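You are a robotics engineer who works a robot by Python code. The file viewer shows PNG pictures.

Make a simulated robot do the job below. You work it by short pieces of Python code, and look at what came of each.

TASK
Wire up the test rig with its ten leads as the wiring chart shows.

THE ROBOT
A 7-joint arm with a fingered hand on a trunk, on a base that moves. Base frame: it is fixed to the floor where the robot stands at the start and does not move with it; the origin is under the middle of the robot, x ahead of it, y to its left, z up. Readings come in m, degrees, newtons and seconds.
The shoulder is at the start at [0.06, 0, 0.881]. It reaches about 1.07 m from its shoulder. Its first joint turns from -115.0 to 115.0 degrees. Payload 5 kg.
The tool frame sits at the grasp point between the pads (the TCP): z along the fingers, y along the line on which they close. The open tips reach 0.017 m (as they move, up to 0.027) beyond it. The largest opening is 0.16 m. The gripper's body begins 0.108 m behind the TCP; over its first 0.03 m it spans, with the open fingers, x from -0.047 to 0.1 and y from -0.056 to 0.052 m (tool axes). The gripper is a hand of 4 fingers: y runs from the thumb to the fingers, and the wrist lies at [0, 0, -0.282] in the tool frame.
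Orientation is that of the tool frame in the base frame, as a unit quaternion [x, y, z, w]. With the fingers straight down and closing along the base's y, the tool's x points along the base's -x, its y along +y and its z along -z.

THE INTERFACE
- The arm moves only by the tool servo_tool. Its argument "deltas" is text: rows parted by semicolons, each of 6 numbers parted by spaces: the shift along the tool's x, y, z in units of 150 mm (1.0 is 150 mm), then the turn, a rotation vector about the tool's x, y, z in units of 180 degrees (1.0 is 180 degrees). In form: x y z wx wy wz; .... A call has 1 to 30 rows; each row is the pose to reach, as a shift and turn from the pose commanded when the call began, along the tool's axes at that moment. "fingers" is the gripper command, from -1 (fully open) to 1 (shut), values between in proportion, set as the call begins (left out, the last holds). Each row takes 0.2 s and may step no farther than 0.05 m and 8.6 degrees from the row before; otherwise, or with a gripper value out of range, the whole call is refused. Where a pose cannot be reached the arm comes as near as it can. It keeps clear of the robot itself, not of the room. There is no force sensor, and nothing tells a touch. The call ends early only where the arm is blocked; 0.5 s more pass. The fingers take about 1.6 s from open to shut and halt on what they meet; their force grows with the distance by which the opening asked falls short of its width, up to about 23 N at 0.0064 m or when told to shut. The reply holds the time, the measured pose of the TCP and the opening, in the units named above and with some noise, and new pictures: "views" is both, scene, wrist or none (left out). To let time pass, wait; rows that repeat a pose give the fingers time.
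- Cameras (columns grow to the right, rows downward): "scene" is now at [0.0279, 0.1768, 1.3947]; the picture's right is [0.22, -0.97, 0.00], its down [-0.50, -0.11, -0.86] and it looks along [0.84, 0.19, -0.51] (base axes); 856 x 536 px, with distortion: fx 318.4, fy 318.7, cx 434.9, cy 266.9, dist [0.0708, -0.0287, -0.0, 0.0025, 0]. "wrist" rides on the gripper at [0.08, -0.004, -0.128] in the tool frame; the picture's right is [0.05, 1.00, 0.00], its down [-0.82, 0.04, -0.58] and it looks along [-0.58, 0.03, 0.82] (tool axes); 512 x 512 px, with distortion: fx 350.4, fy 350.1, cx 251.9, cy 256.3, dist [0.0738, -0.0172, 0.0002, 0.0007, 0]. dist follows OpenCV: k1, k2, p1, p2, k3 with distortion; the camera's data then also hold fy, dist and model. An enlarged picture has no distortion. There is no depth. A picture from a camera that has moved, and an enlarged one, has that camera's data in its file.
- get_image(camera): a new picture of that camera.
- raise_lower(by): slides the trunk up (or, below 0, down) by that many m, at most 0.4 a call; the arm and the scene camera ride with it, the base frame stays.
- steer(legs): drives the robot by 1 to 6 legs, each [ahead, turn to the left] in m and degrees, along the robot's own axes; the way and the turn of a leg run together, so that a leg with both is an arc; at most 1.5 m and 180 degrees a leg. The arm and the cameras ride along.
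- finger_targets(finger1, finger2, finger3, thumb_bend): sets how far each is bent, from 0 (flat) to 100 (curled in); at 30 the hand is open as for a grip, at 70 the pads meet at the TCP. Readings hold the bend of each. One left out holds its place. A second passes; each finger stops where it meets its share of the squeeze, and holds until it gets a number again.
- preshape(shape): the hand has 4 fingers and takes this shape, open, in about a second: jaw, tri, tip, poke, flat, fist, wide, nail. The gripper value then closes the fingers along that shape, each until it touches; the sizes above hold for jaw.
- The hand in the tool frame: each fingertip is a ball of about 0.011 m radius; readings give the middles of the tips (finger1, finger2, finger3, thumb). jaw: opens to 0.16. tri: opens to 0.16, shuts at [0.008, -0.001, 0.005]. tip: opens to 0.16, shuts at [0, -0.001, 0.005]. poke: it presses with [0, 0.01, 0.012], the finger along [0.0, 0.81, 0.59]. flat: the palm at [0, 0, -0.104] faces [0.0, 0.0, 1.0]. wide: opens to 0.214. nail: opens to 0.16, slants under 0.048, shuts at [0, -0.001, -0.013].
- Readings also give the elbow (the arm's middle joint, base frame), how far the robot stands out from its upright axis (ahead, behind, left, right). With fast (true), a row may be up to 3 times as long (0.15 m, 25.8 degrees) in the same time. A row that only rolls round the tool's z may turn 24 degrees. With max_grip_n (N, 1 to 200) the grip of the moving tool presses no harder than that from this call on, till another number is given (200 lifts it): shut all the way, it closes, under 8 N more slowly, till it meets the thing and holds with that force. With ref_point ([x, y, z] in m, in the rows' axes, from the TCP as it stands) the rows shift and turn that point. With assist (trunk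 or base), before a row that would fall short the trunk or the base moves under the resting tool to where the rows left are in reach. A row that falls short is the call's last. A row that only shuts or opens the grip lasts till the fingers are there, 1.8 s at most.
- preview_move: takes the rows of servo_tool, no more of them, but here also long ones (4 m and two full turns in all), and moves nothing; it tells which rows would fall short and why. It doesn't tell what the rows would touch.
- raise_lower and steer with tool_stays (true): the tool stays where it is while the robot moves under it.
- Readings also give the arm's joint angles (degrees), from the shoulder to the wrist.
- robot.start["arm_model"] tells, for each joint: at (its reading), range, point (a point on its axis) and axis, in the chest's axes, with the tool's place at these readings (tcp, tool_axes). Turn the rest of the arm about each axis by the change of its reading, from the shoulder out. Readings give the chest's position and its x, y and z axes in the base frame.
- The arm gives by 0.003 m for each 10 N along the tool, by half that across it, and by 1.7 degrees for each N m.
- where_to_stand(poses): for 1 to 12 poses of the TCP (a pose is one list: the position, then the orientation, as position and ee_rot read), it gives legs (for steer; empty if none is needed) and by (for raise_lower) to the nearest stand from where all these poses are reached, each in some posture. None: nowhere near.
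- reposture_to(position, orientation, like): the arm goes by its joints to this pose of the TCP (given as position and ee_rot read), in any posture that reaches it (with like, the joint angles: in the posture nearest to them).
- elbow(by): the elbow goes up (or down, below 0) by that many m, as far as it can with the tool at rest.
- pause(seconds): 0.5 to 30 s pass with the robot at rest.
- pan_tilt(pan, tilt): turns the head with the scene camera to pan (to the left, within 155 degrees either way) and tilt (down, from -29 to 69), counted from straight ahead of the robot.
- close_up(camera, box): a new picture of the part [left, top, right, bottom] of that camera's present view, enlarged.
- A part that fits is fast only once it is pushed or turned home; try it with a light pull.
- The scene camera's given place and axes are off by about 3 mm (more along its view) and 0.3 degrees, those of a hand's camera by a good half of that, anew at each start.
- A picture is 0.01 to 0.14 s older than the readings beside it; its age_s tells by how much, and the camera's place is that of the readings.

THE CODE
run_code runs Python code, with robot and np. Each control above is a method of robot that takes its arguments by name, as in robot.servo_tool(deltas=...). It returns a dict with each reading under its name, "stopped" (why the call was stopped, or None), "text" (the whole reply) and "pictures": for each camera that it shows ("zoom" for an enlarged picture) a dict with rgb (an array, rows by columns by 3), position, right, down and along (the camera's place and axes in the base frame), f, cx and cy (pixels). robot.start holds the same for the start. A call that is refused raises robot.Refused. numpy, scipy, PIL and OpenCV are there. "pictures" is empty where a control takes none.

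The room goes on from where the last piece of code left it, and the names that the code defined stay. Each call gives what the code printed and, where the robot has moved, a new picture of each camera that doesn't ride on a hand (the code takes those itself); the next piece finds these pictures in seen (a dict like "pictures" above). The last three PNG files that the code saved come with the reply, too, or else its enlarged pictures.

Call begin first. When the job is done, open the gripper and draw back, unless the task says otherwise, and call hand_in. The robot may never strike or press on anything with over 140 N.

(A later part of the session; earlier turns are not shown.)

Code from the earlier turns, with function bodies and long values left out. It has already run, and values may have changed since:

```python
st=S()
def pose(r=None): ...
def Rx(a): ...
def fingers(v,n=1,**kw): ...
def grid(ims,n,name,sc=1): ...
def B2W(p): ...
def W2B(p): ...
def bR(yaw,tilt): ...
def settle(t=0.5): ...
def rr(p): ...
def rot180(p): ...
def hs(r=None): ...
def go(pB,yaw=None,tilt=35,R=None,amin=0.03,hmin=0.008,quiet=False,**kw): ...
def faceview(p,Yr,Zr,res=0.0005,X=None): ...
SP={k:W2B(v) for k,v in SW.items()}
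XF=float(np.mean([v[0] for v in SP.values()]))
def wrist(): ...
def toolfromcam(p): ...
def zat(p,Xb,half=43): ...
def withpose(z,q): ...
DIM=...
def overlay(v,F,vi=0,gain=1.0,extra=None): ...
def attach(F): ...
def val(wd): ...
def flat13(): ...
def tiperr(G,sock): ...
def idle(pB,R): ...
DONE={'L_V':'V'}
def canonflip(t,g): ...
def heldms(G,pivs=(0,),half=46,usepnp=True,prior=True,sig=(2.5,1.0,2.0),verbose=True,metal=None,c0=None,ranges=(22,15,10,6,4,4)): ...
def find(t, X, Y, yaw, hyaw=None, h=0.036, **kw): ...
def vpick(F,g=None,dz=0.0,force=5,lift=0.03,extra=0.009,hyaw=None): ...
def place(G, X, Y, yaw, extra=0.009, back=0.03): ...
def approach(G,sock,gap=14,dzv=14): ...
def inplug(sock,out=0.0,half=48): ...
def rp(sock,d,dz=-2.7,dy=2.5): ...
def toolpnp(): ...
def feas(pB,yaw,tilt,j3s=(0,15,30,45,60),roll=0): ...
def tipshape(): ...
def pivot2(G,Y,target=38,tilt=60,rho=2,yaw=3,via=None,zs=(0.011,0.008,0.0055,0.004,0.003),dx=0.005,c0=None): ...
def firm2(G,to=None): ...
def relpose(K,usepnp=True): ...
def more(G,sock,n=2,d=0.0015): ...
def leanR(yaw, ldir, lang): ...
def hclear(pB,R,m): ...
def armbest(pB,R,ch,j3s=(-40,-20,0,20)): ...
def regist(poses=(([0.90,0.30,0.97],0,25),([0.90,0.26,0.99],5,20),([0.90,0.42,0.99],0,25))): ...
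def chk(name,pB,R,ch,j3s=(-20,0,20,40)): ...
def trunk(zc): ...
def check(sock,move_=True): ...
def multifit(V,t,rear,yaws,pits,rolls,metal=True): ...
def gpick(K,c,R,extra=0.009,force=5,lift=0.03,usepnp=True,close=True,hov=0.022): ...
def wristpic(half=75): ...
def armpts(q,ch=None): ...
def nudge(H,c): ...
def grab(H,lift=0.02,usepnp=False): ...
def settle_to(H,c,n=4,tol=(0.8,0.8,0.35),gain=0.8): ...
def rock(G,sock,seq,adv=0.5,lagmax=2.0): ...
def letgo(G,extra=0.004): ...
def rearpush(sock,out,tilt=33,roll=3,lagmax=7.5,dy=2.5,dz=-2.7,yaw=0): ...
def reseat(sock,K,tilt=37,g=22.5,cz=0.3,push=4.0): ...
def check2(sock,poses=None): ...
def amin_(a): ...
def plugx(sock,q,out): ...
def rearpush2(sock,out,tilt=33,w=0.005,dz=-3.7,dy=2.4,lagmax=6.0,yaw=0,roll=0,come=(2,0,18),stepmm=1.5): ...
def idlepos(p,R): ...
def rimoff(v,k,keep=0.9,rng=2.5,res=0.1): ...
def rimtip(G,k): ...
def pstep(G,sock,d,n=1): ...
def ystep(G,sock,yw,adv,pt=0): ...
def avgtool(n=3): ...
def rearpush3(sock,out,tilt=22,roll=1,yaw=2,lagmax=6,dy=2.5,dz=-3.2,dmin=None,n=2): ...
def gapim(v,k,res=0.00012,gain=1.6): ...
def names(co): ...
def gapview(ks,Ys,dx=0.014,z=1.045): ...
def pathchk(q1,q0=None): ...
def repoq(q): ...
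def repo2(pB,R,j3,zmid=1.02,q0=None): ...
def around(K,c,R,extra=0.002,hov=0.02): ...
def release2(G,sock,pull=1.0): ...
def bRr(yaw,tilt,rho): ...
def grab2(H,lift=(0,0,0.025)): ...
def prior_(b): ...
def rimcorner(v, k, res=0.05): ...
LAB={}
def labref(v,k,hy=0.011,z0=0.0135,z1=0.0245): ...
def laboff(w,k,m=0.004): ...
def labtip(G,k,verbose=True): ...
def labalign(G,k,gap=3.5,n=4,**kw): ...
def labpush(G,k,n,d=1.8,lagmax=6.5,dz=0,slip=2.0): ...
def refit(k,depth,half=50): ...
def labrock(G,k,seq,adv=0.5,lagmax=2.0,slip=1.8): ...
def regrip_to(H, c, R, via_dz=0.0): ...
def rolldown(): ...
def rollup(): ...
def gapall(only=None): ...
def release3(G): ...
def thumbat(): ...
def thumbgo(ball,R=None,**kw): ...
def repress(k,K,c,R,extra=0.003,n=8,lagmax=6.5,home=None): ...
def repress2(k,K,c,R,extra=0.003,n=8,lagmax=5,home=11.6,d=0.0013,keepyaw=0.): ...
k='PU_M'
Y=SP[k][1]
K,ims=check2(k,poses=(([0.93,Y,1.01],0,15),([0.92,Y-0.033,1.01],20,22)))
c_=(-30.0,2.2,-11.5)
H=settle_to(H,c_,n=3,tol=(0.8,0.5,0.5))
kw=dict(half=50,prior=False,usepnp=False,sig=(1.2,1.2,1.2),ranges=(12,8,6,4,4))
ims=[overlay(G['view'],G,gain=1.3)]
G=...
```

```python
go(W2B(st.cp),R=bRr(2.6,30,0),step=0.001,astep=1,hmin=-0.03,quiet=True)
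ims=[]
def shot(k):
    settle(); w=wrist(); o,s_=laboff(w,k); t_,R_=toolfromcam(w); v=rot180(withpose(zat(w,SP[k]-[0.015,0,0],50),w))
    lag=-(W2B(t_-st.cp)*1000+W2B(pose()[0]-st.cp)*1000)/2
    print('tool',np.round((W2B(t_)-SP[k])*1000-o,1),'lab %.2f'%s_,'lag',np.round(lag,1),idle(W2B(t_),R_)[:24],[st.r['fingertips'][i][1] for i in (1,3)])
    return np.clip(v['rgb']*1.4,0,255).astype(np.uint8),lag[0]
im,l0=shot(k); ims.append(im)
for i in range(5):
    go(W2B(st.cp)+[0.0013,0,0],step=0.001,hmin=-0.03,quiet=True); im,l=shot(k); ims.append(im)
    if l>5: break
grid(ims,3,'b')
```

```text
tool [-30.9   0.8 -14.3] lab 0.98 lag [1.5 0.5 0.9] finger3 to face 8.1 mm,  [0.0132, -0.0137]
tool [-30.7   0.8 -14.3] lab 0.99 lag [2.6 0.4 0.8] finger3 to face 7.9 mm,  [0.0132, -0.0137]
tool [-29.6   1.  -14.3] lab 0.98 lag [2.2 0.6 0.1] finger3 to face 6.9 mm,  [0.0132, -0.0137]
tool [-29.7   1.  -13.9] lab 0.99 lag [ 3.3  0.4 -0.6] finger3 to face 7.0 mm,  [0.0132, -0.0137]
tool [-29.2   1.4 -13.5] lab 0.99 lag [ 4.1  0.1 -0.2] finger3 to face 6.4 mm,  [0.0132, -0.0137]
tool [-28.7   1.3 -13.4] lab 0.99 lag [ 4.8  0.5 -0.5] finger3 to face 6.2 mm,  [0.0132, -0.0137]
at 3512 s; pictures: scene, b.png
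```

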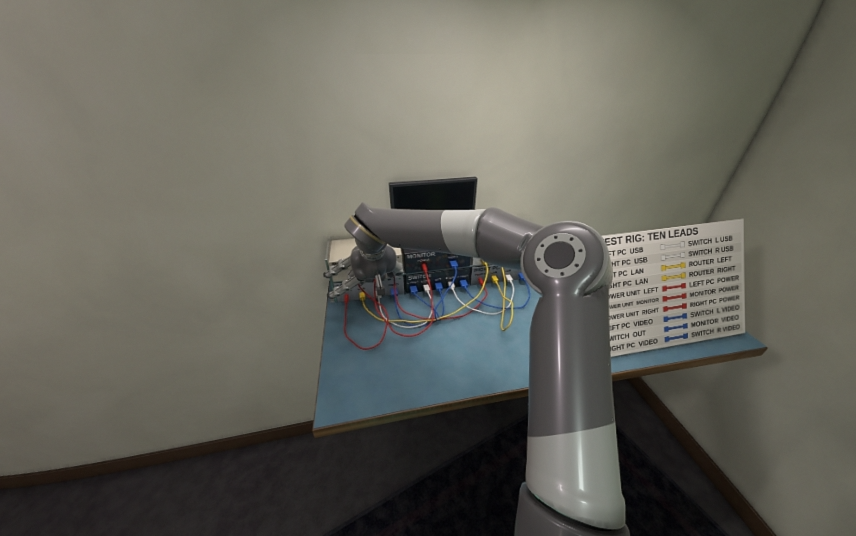

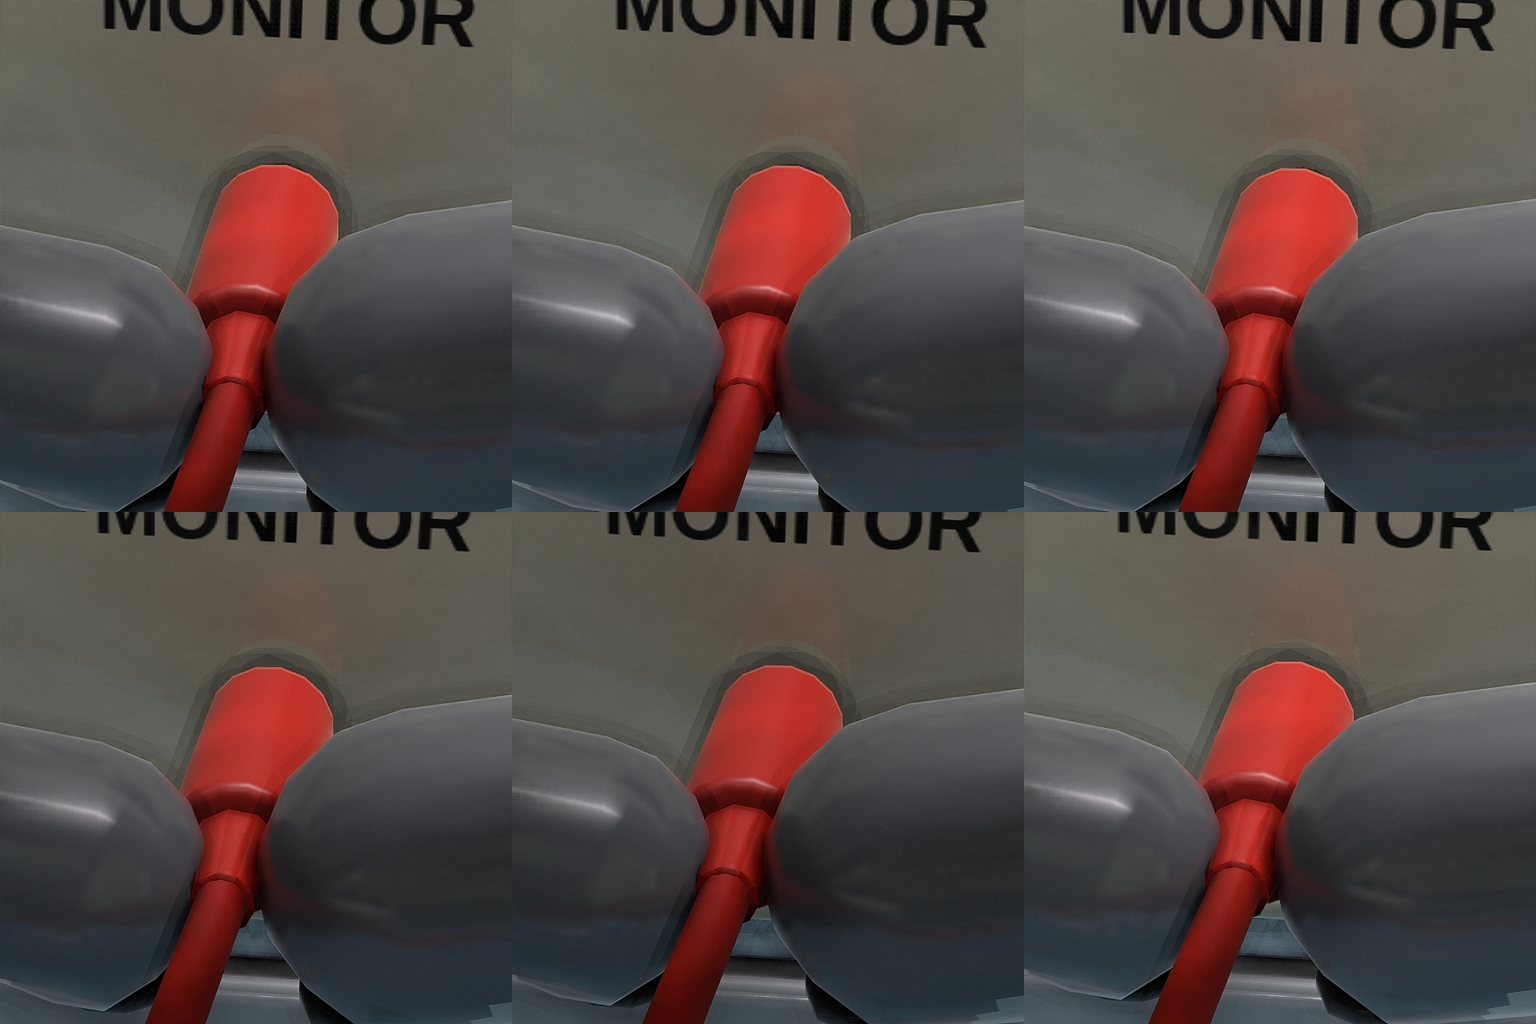

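```python
ims=[]
for d in ([0,0,0.001],[0,0,0.001],[0.001,0,0.0003],[0.001,0,0]):
    go(W2B(st.cp)+d,step=0.001,hmin=-0.03,quiet=True); im,l=shot(k); ims.append(im)
    if l>6.3: break
grid(ims+[rr(wrist())],3,'b')
```

```text
tool [-27.7   1.5 -12.9] lab 0.99 lag [4.2 0.2 0.3] finger3 to face 4.7 mm,  [0.0132, -0.0137]
tool [-27.7   1.4 -11.7] lab 0.99 lag [ 3.7 -0.  -0.2] finger3 to face 4.7 mm,  [0.0132, -0.0137]
tool [-27.4   1.5 -11.6] lab 0.98 lag [ 4.5 -0.2 -0. ] finger3 to face 4.4 mm,  [0.0132, -0.0137]
tool [-27.    1.7 -11.2] lab 0.98 lag [ 4.5 -0.5 -0.2] finger3 to face 4.2 mm,  [0.0132, -0.0137]
at 3516 s; pictures: scene, b.png
```

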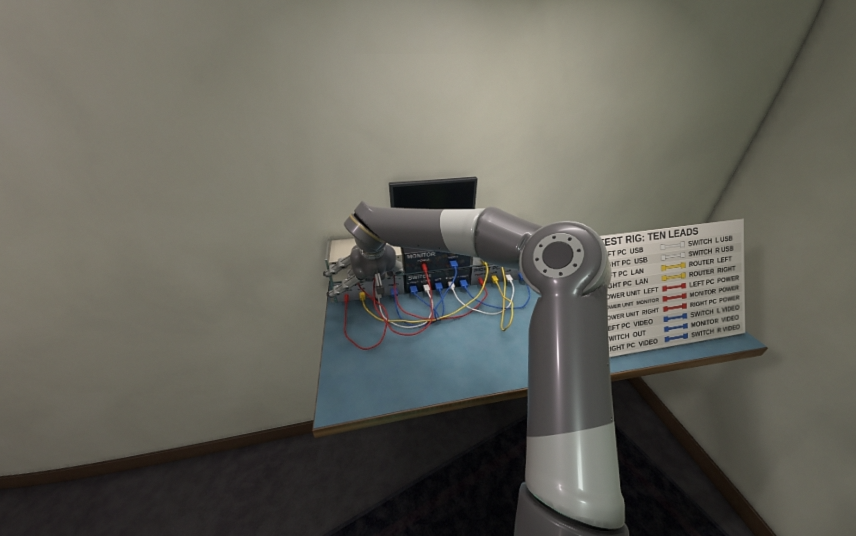

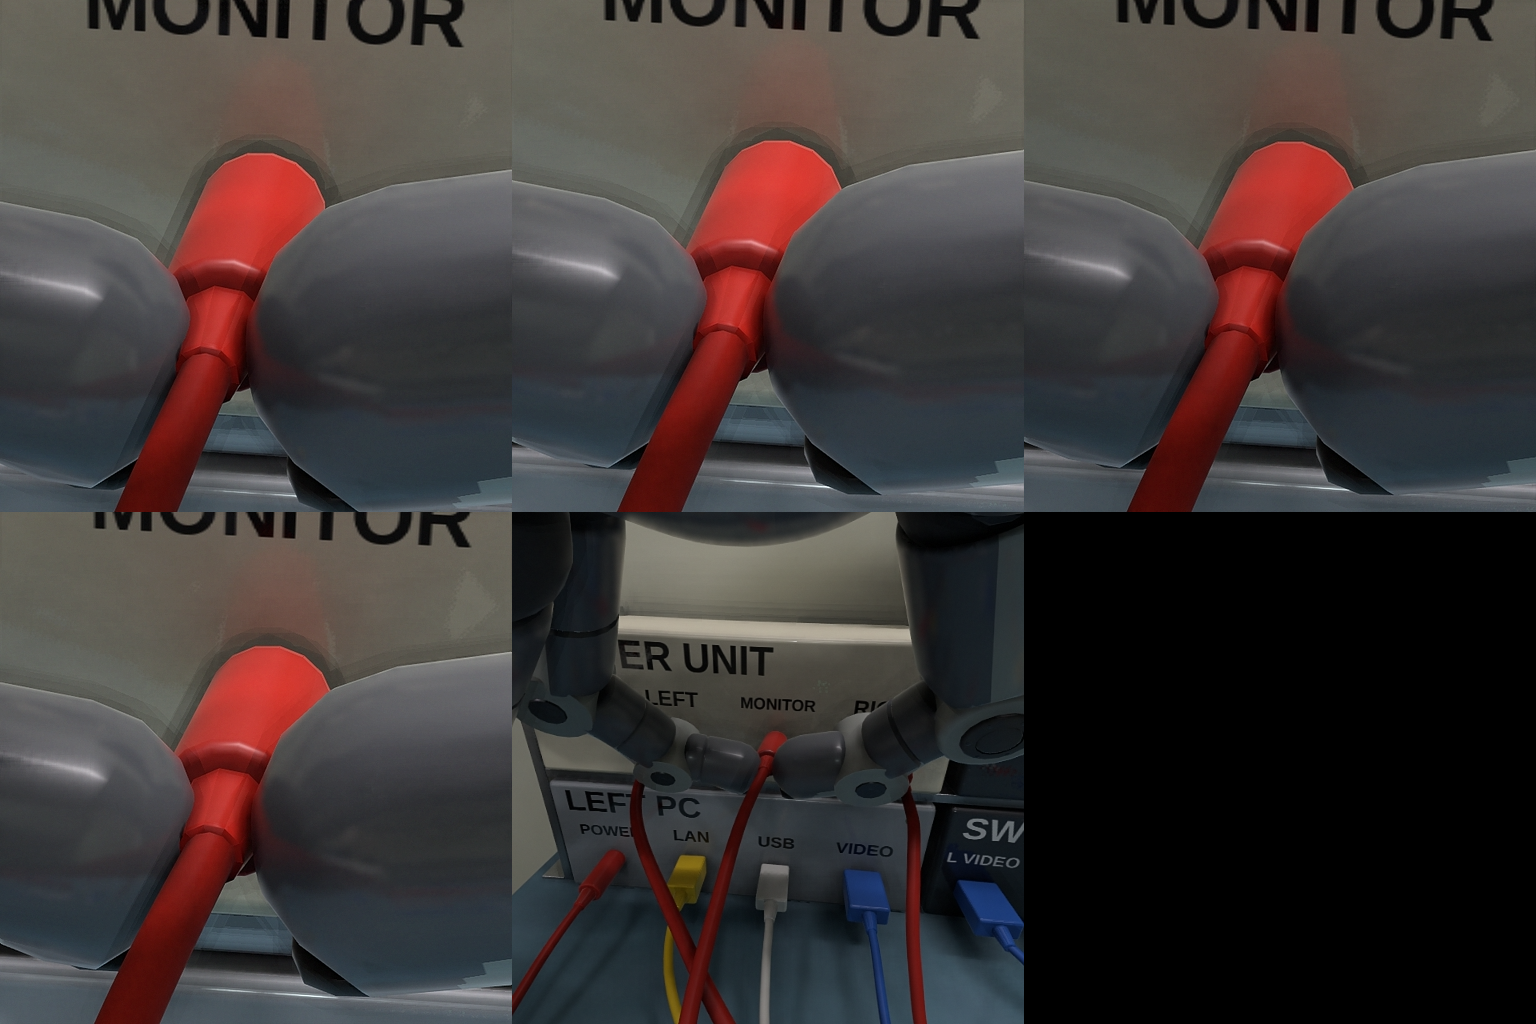

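```python
ims=[]
for d in ([0,-0.0008,0],[0,-0.0008,0.0003],[0.001,0,0]):
    go(W2B(st.cp)+d,step=0.001,hmin=-0.03,quiet=True); im,l=shot(k); ims.append(im)
    if l>6.3: break
go(W2B(st.cp)+[-(l-0.8)/1000,0,0],step=0.001,hmin=-0.03,quiet=True)
fingers(val(0.016),2,max_grip_n=200); flat13()
pp=W2B(st.cp); go(pp+[-0.005,0,0.022],step=0.005,hmin=-0.03,quiet=True); go(pp+[-0.035,0,0.06],step=0.012,hmin=-0.03,quiet=True)
K,i2=check2(k,poses=(([0.93,Y,1.01],0,15),([0.92,Y-0.033,1.01],20,22)))
grid(ims+i2,3,'b')
```

```text
tool [-26.7   1.5 -11. ] lab 0.98 lag [ 4.2 -1.  -0.5] finger3 to face 3.8 mm,  [0.0132, -0.0137]
tool [-25.6   0.6 -10.9] lab 0.98 lag [ 4.  -0.3  0.8] finger3 to face 2.8 mm,  [0.0132, -0.0137]
tool [-24.8   0.6 -11.1] lab 0.99 lag [ 5.  -0.5 -0.3] finger3 to face 1.8 mm,  [0.0132, -0.0137]
P front [0.9928 0.6581 0.9543] yaw,pitchup,roll [ 0.3 -3.  -0. ] med 0.47 inl 258/301
PU_M [-0.5 -0.2  1.1]
at 3530 s; pictures: scene, b.png
```

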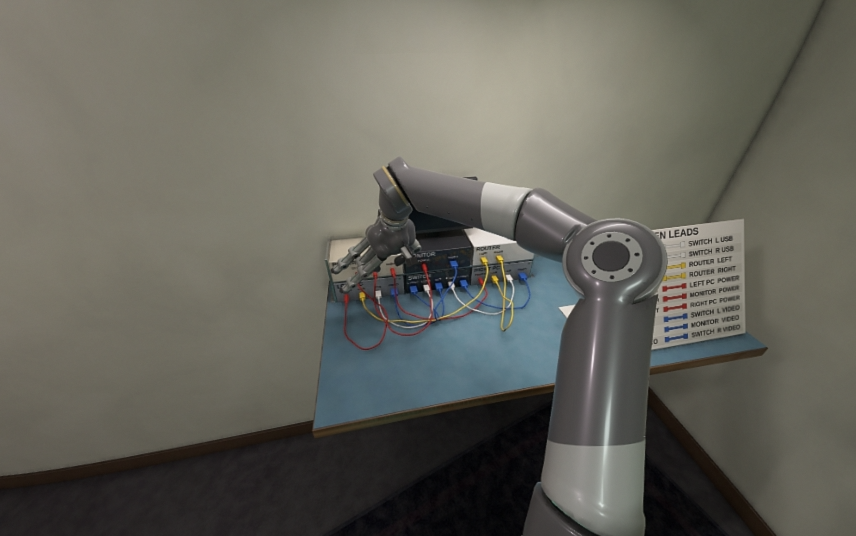

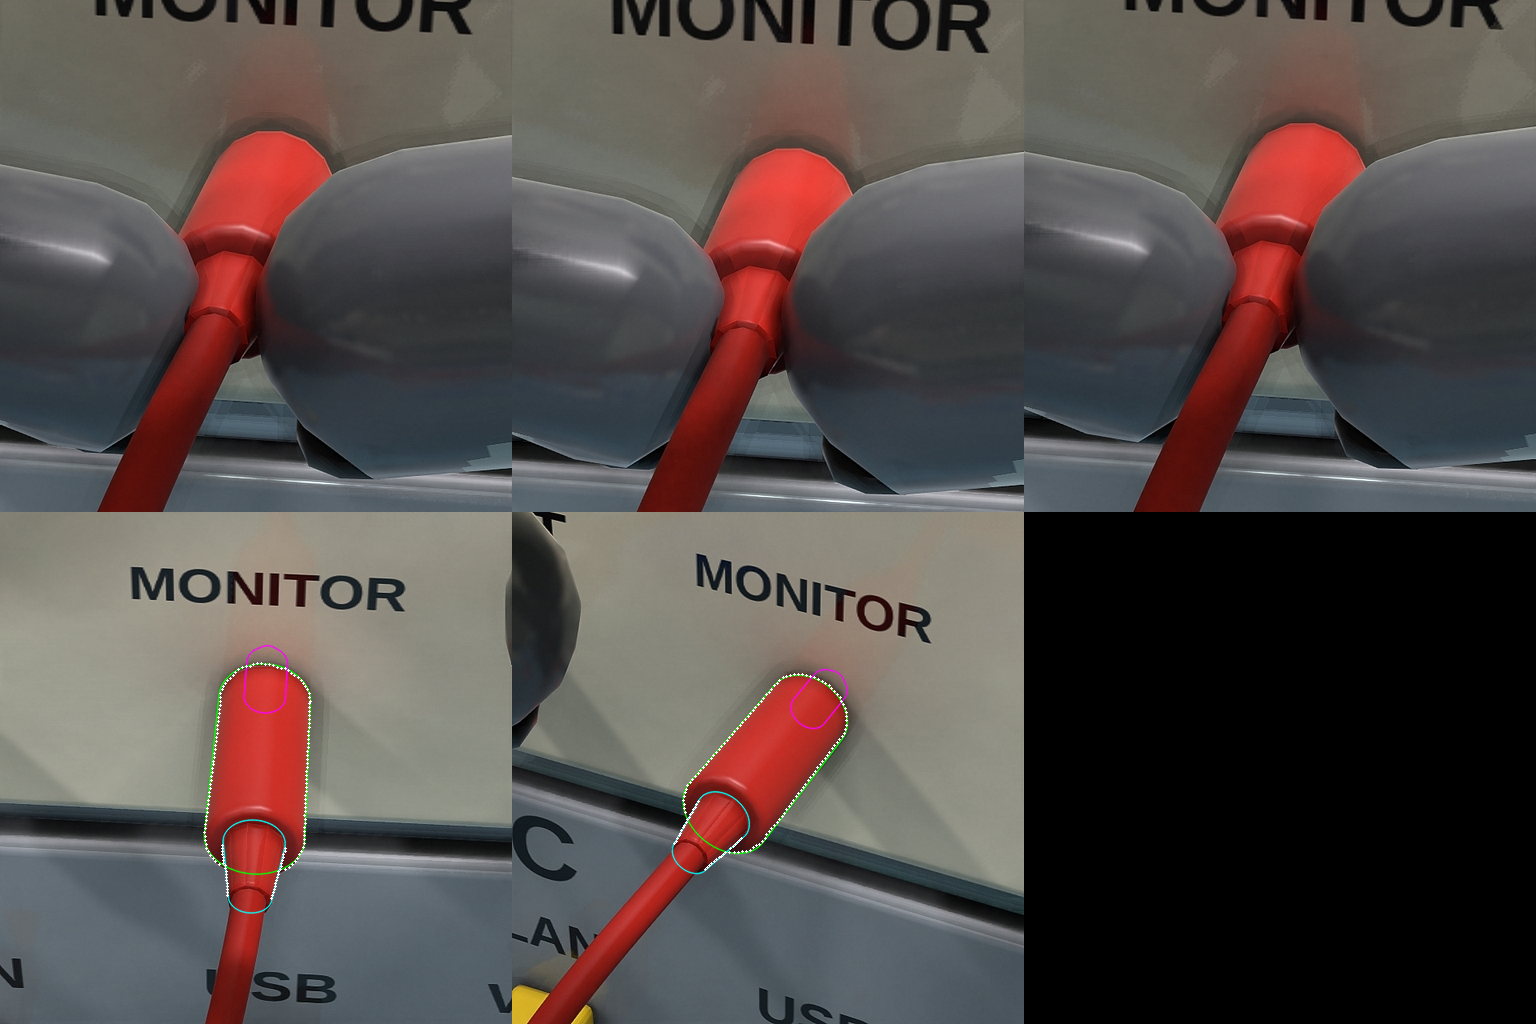

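```python
DONE[k]='P'; print(len(DONE))
go([0.88,0.62,1.07],0,30,step=0.02)
repo2([0.85,0.5,1.09],bR(0,30),20)
rolldown(); GV=gapall()
order=['PU_L','PU_M','PU_R','M_P','M_V','R_L','R_R','L_P','L_L','L_U','L_V','S_LV','S_LU','S_O','S_RU','S_RV','RP_P','RP_L','RP_U','RP_V']
grid([gapim(GV[k_],k_)[:330] for k_ in order],6,'b')
```

```text
20
at [0.8793 0.6194 1.069 ] q [ 48.  33.  86.  94. -75.  74. -63.] arm ('mon', 0.233) err [-0.7 -0.6 -1. ]
to [0.8547 0.5734 1.02  ] [ 34.  17.  53.  96. -45.  67. -85.] 35.28968197758248 0.224 0.109
   at [0.8548 0.5733 1.02  ] q [ 35.  18.  55.  96. -46.  66. -84.] [ 0.1 -0.1  0. ]
to [0.8497 0.5004 1.0904] [  20.    3.   20.   99.  -16.   57. -104.] 20.826212799080537 0.227 0.116
   at [0.8498 0.5001 1.0907] q [  29.    3.   29.  100.  -17.   56. -104.] [ 0.1 -0.3  0.3]
at 3566 s; pictures: scene, b.png
```

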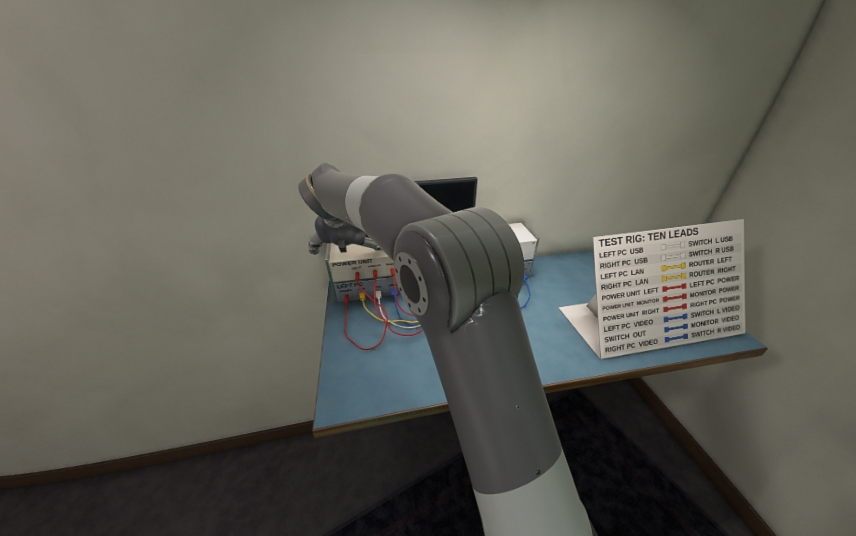

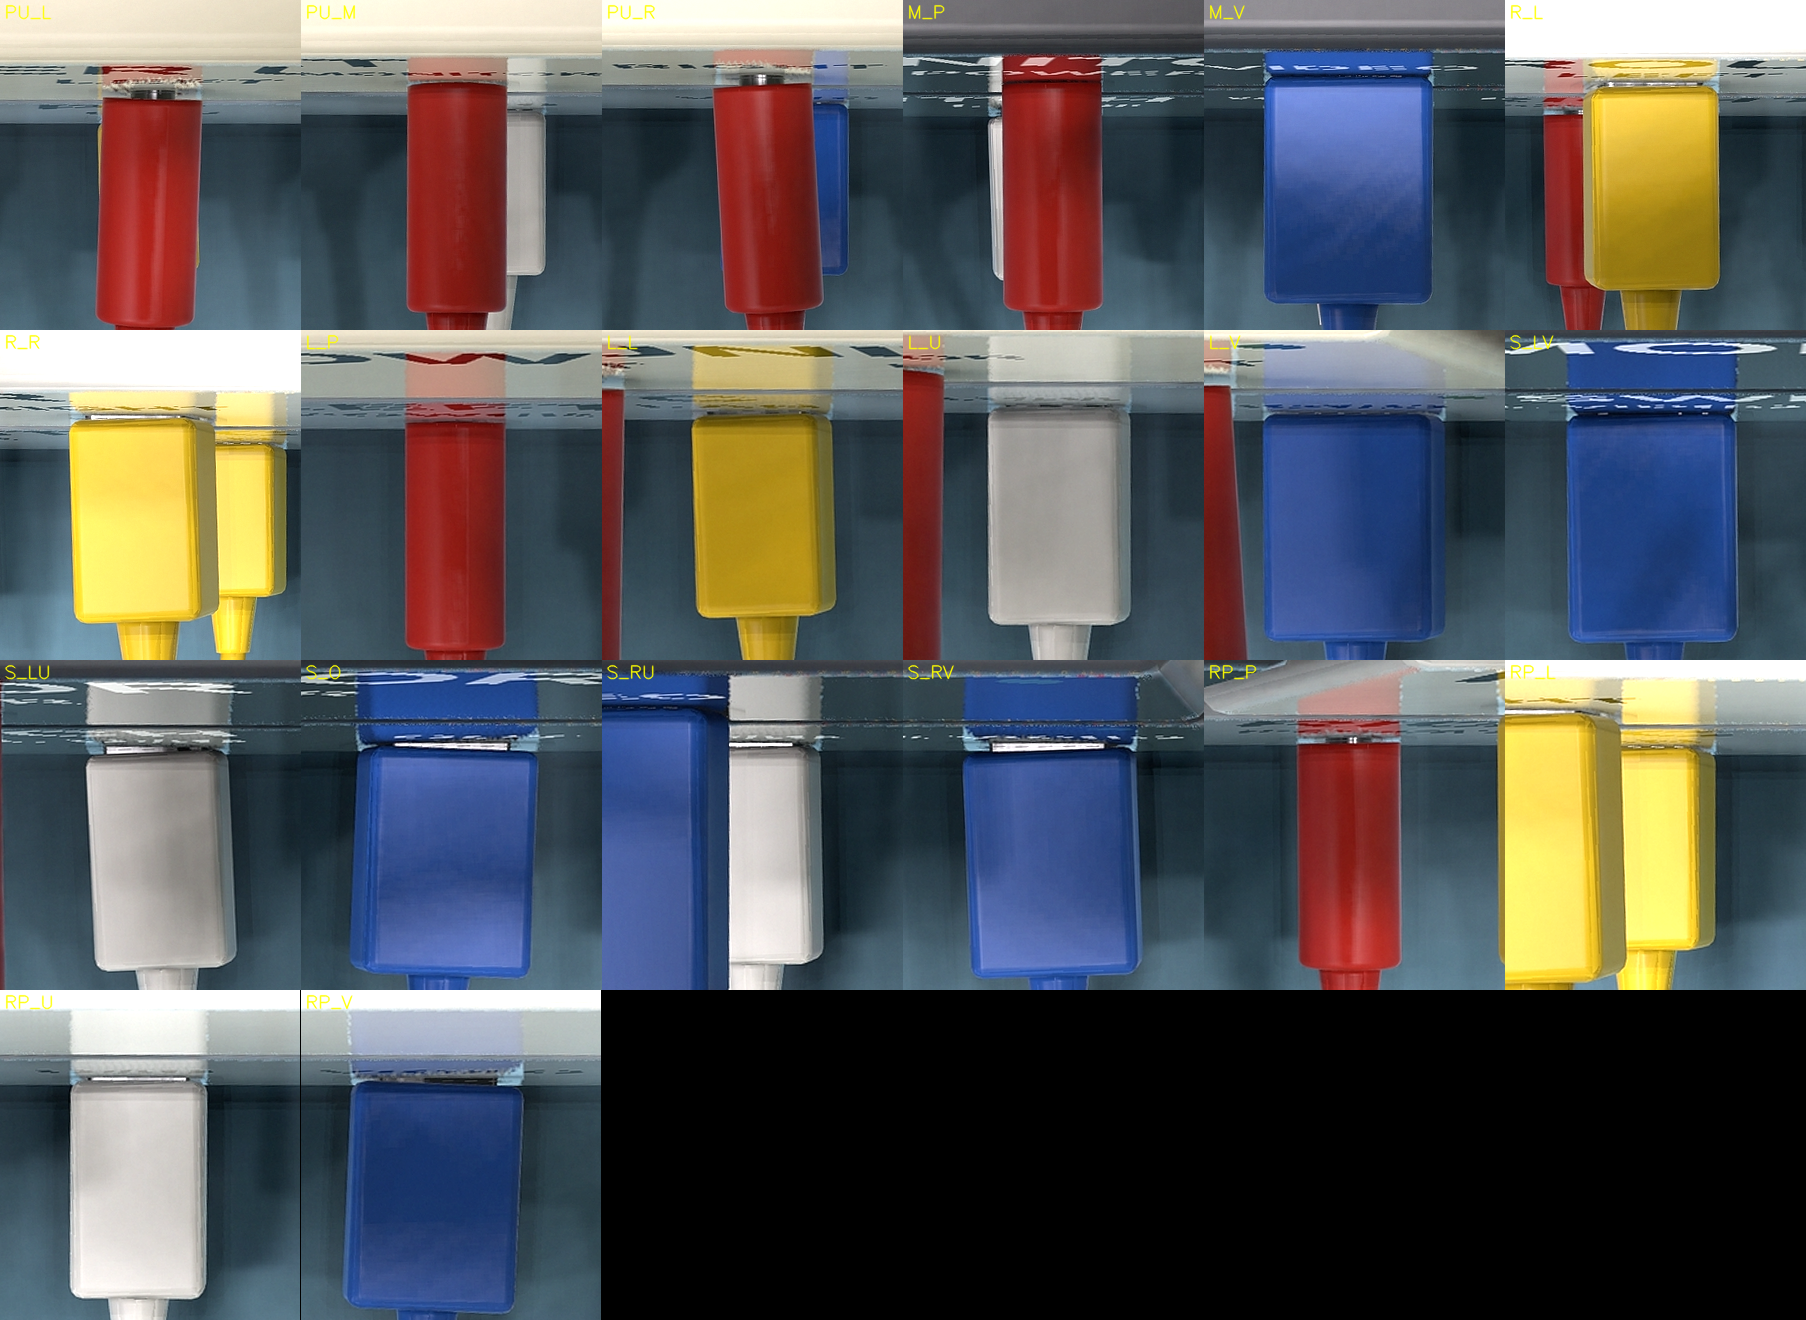

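```python
print(LAB.keys())
rollup()
k='PU_R'; Y=SP[k][1]
go([0.88,0.58,1.05],0,25,step=0.02)
K,ims=check2(k,poses=(([0.93,Y,1.01],0,15),([0.92,Y-0.033,1.01],20,22)))
grid(ims,2,'c'); print(np.round(st.r['joint angles']))
```

```text
dict_keys(['M_V', 'L_P', 'PU_L', 'M_P', 'PU_M'])
at [0.8809 0.5803 1.0502] q [  4.  12.  14.  93. -25.  60. -92.] arm ('mon', 0.217) err [0.9 0.3 0.2]
P front [0.9922 0.6073 0.9543] yaw,pitchup,roll [3.2 1.1 0. ] med 0.60 inl 233/314
PU_R [-1.1 -1.   1.2]
[  12.   22.   21.   85.  -20.   62. -119.]
at 3584 s; pictures: scene, c.png
```

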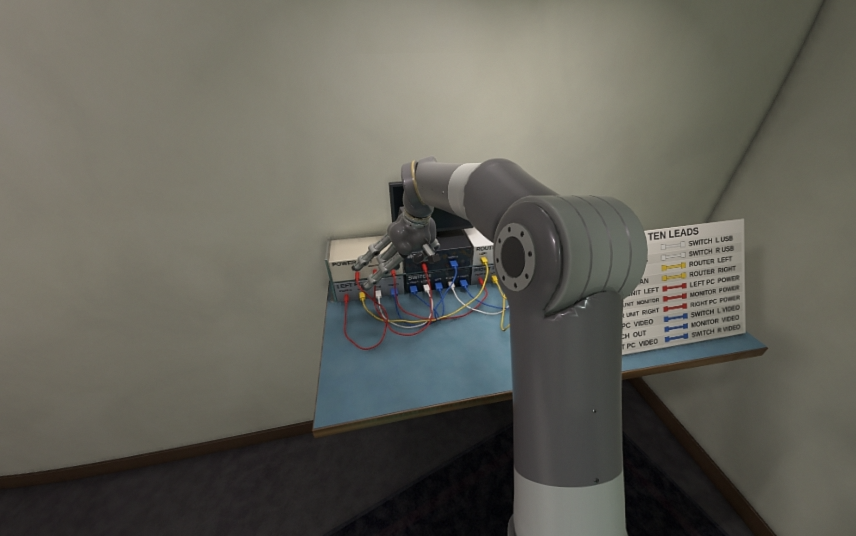

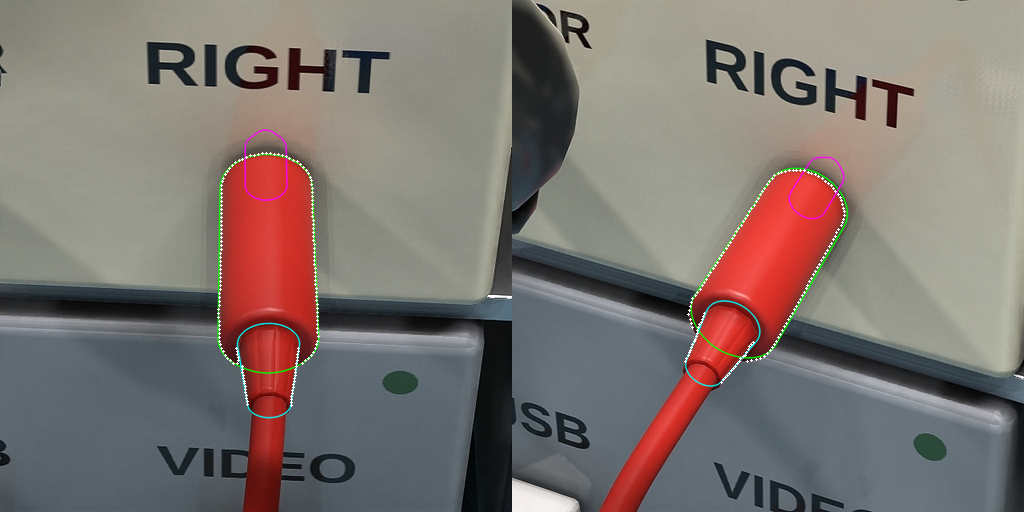

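```python
def behind(k,K,rho,yaw,tilt=30,c=(-30.0,2.0,-11.3)):
    K2=dict(K); K2['R']=K['R']@Rx(rho); R=bRr(yaw,tilt,rho); up=Rx(rho)@np.array([0,0,1.]); fx=np.array([1.,0,0])
    p=W2B(K2['p']+K2['R']@np.array(c)/1000)
    fingers(val(0.016),2,max_grip_n=200); flat13()
    go(p-0.015*fx+0.045*up,R=R,step=0.01,astep=3,hmin=-0.03,quiet=True)
    go(p-0.008*fx+0.026*up,step=0.006,hmin=-0.03,quiet=True); q,n,t_,_=toolpnp(); e=t_-(p-0.008*fx+0.026*up)
    go(p-0.003*fx+0.010*up-e*0.7,step=0.005,hmin=-0.03,quiet=True); go(p-0.001*fx+0.002*up-e*0.7,step=0.003,hmin=-0.03,quiet=True)
    H=attach(K2); H['tp']=st.cR.T@(K2['p']-B2W(p-0.001*fx+0.002*up)); a=H['tR'][:,0]; H['piv']=np.degrees(np.arctan2(a[2],-a[0]))
    H=heldms(H,half=54,prior=False,sig=(2,2,2)); 
    if H['inl']>90 and np.abs(H['off']).max()<2.5: H=settle_to(H,c,n=2,tol=(0.8,0.6,0.6))
    print(idle(W2B(st.cp),st.cR),np.round(st.r['joint angles'])); return H
H=behind(k,K,14,2.6)
grid([overlay(H['view'],H,gain=1.3),rr(H['w'])],2,'b')
```

```text
ypr [ 3.   3.3 14.2] inl 158/158 c [-34.5   1.9  -6.3] piv 27.0 side 1.2 roll -0.1 off [ 0.2 -0.6 -0.2] pnp 0
ypr [ 3.   3.2 14.2] inl 160/160 c [-30.6   1.8 -10.5] piv 27.1 side 1.2 roll -0.1 off [-0.1  0.1 -1.2] pnp 0
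ypr [ 3.   3.2 14.2] inl 160/160 c [-30.6   1.8 -10.5] piv 27.1 side 1.2 roll -0.1 off [-0.6 -0.2 -0.6] pnp 0
finger3 to face 4.6 mm, finger1 over bench 108.6 mm [ 11.  27.  20.  92.  -5.  36. -97.]
at 3595 s; pictures: scene, b.png
```

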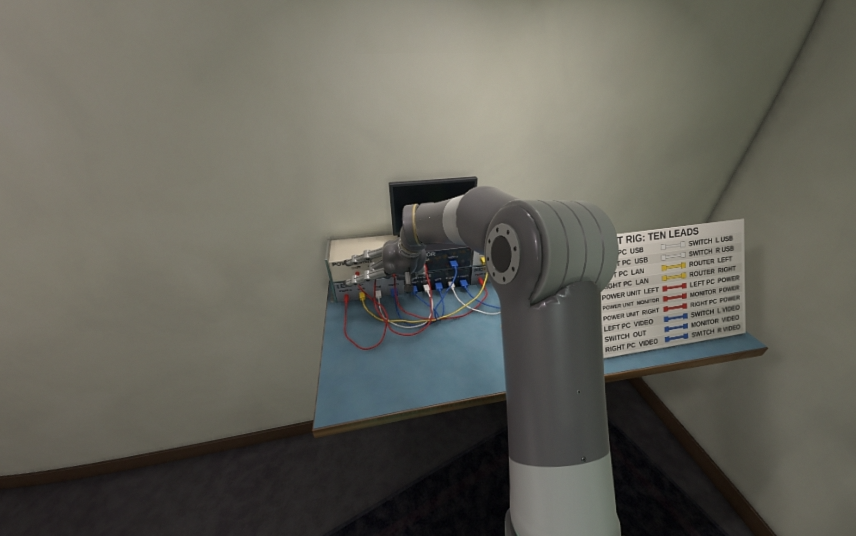

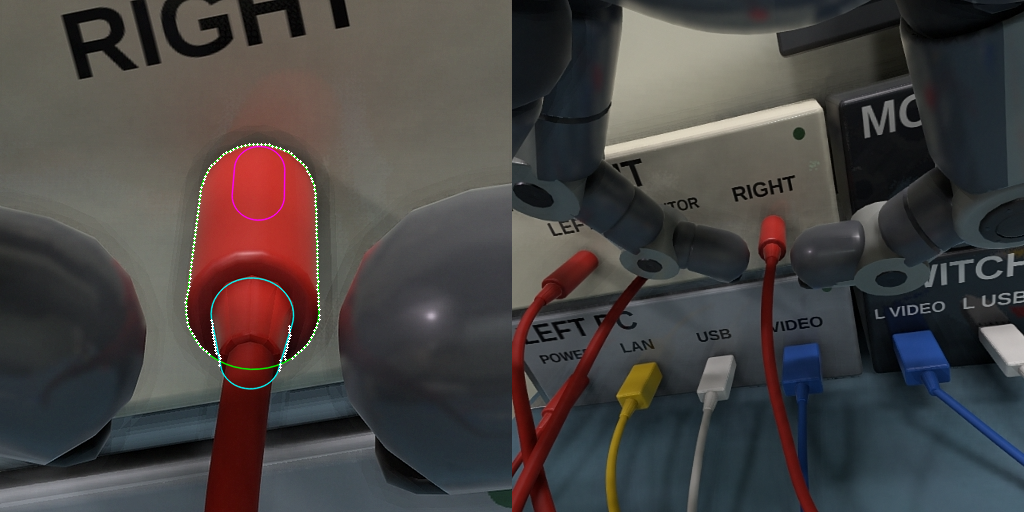

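```python
def labfromplug(H,k,out=0.001,hy=0.009,z0=0.0135,z1=0.0245):
    w=H['w']; cam=W2B(w['position']); f_=W2B(H['p']); P=cam+(f_-cam)*(XF-out-cam[0])/(f_[0]-cam[0]); P=P+W2B(H['R'][:,0])*0.003; 
    v=withpose(zat(w,SP[k]+[0,0,0.019],43),w)
    T=faceview(v,(P[1]-hy,P[1]+hy),(P[2]+z0,P[2]+z1),0.0001,XF).astype(np.float32).mean(2); LAB[k]=(T,hy,z0,z1); print('socket seen at',np.round((P-SP[k])*1000,1)); return T
def shot2(k):
    settle(); w=wrist(); o,s_=laboff(w,k); t_,R_=toolfromcam(w); v=rot180(withpose(zat(w,SP[k]-[0.015,0,0],50),w))
    lag=-(W2B(t_-st.cp)*1000+W2B(pose()[0]-st.cp)*1000)/2; tl=(W2B(t_)-SP[k])*1000-o
    print('tool',np.round(tl,1),'lab %.2f'%s_,'lag',np.round(lag,1),idle(W2B(t_),R_)[:24])
    return np.clip(v['rgb']*1.4,0,255).astype(np.uint8),lag[0],tl,s_
def shoulderpush(H,k,rho,n=9,lagmax=4.6,oy=0.8,oz=-11.5):
    labfromplug(H,k); tgt=Rx(rho)@np.array([0,oy,oz]); print('target',np.round(tgt,1))
    fingers(val(0.004),3,max_grip_n=200); flat13(); ims=[]
    im,l,tl,s_=shot2(k); ims.append(im)
    for i in range(n):
        e=(tgt-tl)*np.array([0,1,1]) if s_>0.8 else np.zeros(3); d=np.clip(e*0.7,-1,1)
        d[0]=(1.2 if l<3 else 0.7) if (l<lagmax and (i>0)) else 0
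        if l>=lagmax and np.abs(e).max()<0.5: break
        go(W2B(st.cp)+d/1000,step=0.001,hmin=-0.03,quiet=True); im,l,tl,s_=shot2(k); ims.append(im)
    return ims,l
def shoulderoff(l,rho):
    up=Rx(rho)@np.array([0,0,1.])
    go(W2B(st.cp)+[-max(l-0.8,0)/1000,0,0],step=0.001,hmin=-0.03,quiet=True)
    fingers(val(0.016),2,max_grip_n=200); flat13()
    pp=W2B(st.cp); go(pp+[-0.005,0,0]+0.022*up,step=0.005,hmin=-0.03,quiet=True); go(pp+[-0.035,0,0]+0.06*up,step=0.012,hmin=-0.03,quiet=True)
ims,l=shoulderpush(H,k,14)
grid([ims[0],ims[len(ims)//2],ims[-1]],3,'b')
```

```text
socket seen at [ 2.  -0.4 -0.4]
target [  0.    3.6 -11. ]
tool [-28.8   3.5 -12.3] lab 0.99 lag [ 1.2 -0.3  0. ] finger3 to face 4.6 mm, 
tool [-29.1   3.5 -11.5] lab 0.99 lag [ 1.3 -0.  -0.2] finger3 to face 4.8 mm, 
tool [-29.1   3.5 -11.5] lab 0.99 lag [2.5 0.  0.1] finger3 to face 4.8 mm, 
tool [-28.4   4.1 -11.3] lab 0.99 lag [2.3 0.3 0.4] finger3 to face 4.0 mm, 
tool [-26.7   3.9 -11.3] lab 0.99 lag [2.7 0.2 0.1] finger3 to face 2.3 mm, 
tool [-27.1   3.6 -10.4] lab 0.99 lag [ 3.9 -1.  -0.5] finger3 to face 2.6 mm, 
tool [-27.1   3.6 -10.6] lab 1.00 lag [ 4.6 -1.  -0.7] finger3 to face 2.6 mm,
at 3605 s; pictures: scene, b.png
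```

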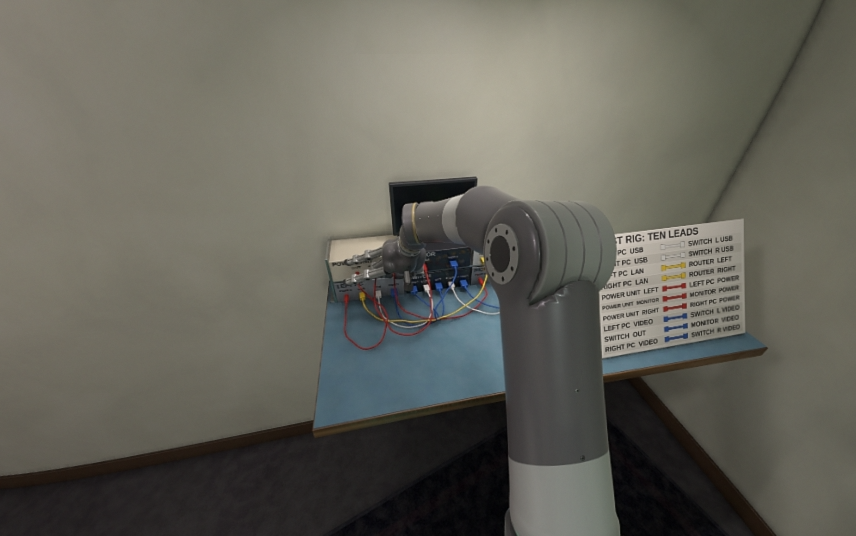

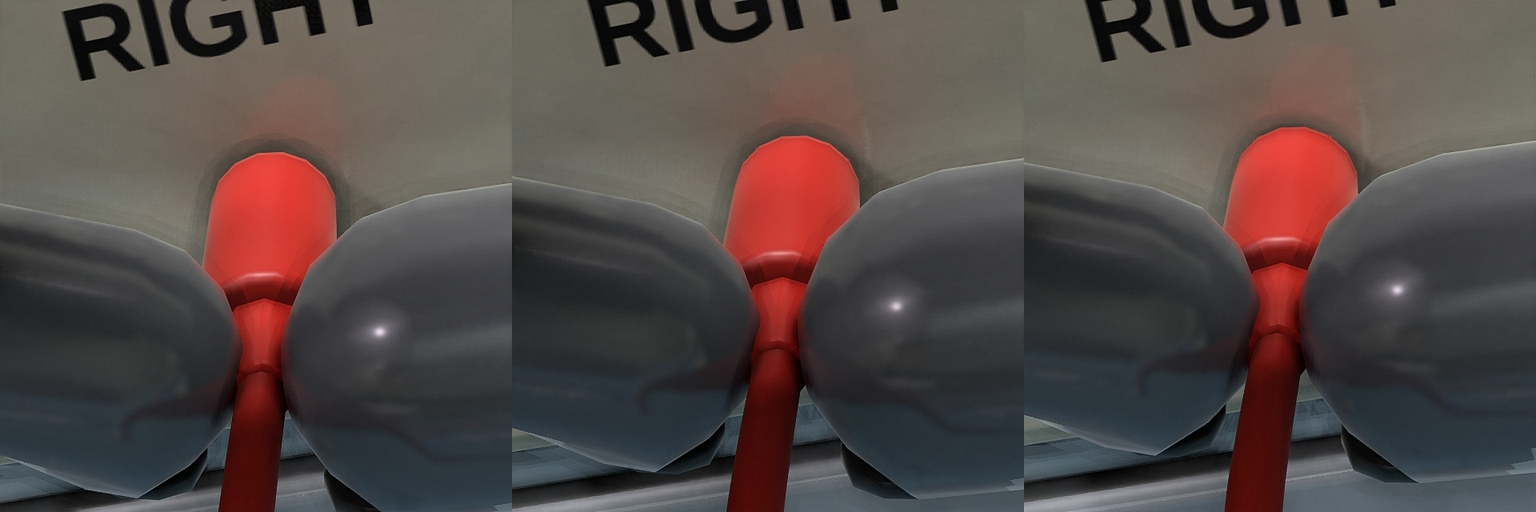

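```python
ims=[]
for d in ([0,0.0007,0],[0.0004,0.0007,0]):
    go(W2B(st.cp)+d,step=0.001,hmin=-0.03,quiet=True); im,l,tl,s_=shot2(k); ims.append(im)
shoulderoff(l,14)
K,i2=check2(k,poses=(([0.93,Y,1.01],0,15),([0.92,Y-0.033,1.01],20,22)))
grid(ims+i2,2,'b')
```

```text
tool [-26.5   4.4 -10.9] lab 0.99 lag [ 4.2 -0.4  0.2] finger3 to face 2.2 mm, 
tool [-26.5   5.  -10.9] lab 0.99 lag [ 4.5 -0.6 -0.1] finger3 to face 2.2 mm, 
P front [0.9937 0.6077 0.9524] yaw,pitchup,roll [ 0.1  0.1 -0. ] med 0.50 inl 257/308
PU_R [ 0.4 -0.6 -0.7]
at 3618 s; pictures: scene, b.png
```

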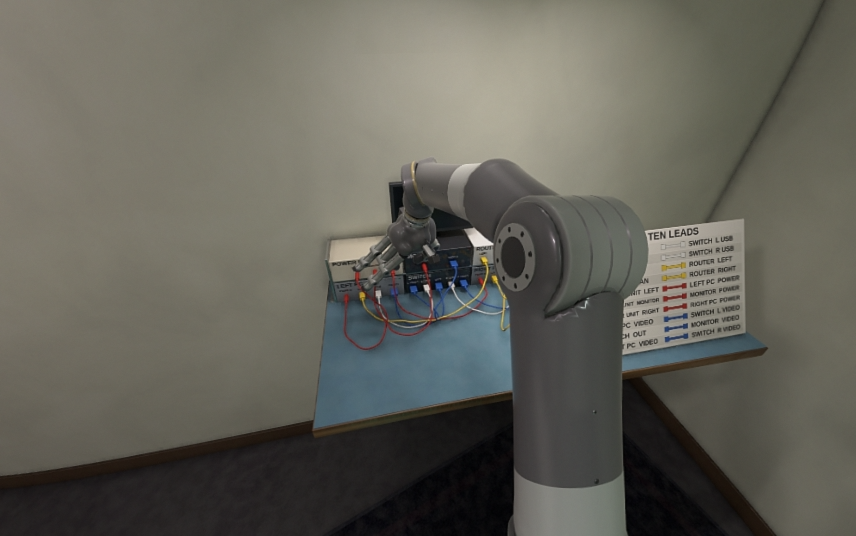

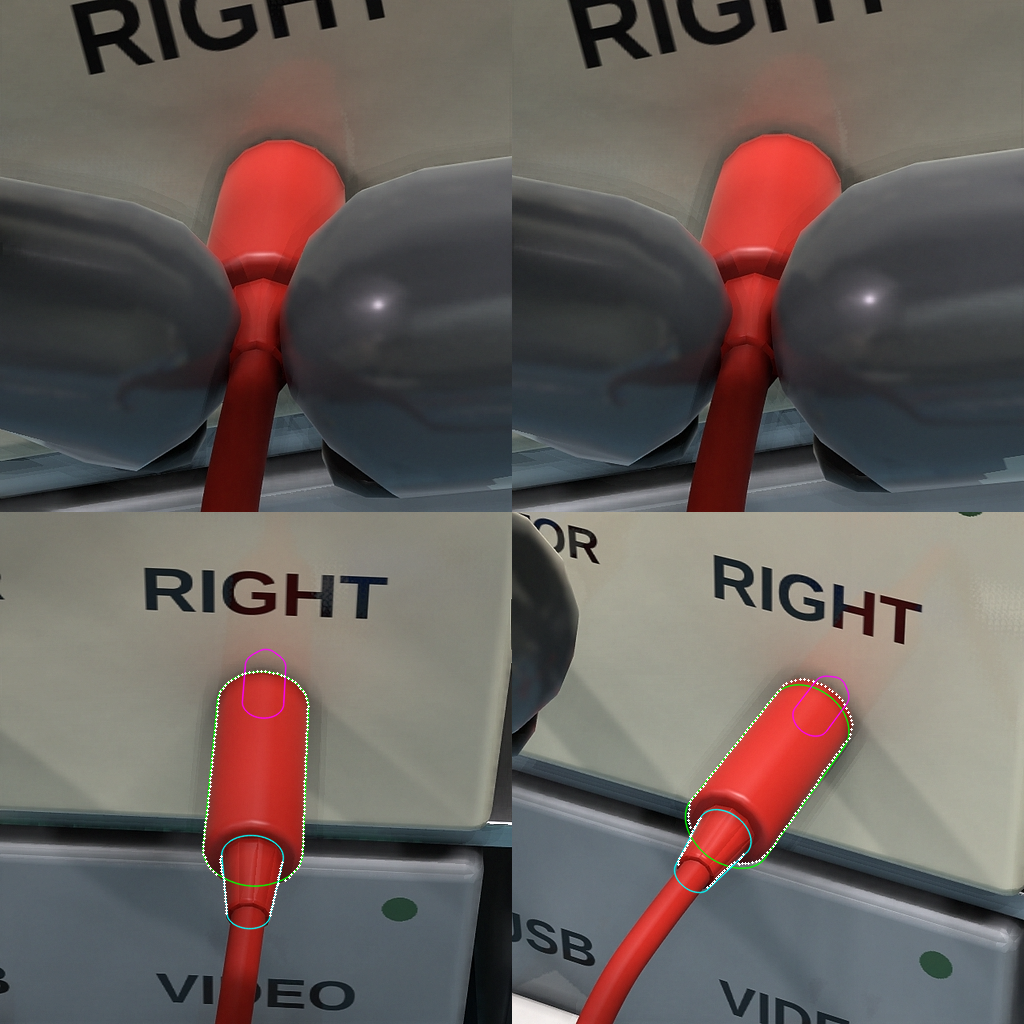

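```python
k='PU_L'; Y=SP[k][1]
go([0.915,0.66,1.03],10,18,step=0.02,hmin=0.001)
K,ims=check2(k,poses=(([0.92,Y-0.033,1.01],20,22),([0.93,Y,1.01],0,15)))
H=behind(k,K,-15,0.8)
grid([overlay(H['view'],H,gain=1.3),rr(H['w'])],2,'b')
```

```text
at [0.9152 0.6593 1.0302] q [  -2.   25.   17.   77.  -31.   72. -100.] arm ('mon', 0.163) err [ 0.2 -0.7  0.2]
P front [0.9935 0.7085 0.9505] yaw,pitchup,roll [-1.9  4.4  0. ] med 0.38 inl 292/319
PU_L [ 0.1  0.1 -2.7]
ypr [ -1.7   4.2 -14.9] inl 156/161 c [-31.3   1.7 -12.3] piv 26.5 side -3.4 roll 0.2 off [ 0.   0.3 -0.6] pnp 0
ypr [ -1.6   4.1 -14.8] inl 153/162 c [-29.9   2.5 -11.4] piv 26.5 side -3.4 roll 0.2 off [-0.3  0.9  0.1] pnp 0
finger3 to face 2.0 mm, finger1 over bench 44.1 mm [-21.  34.   6.  80. -53.  58. -64.]
at 3632 s; pictures: scene, b.png
```

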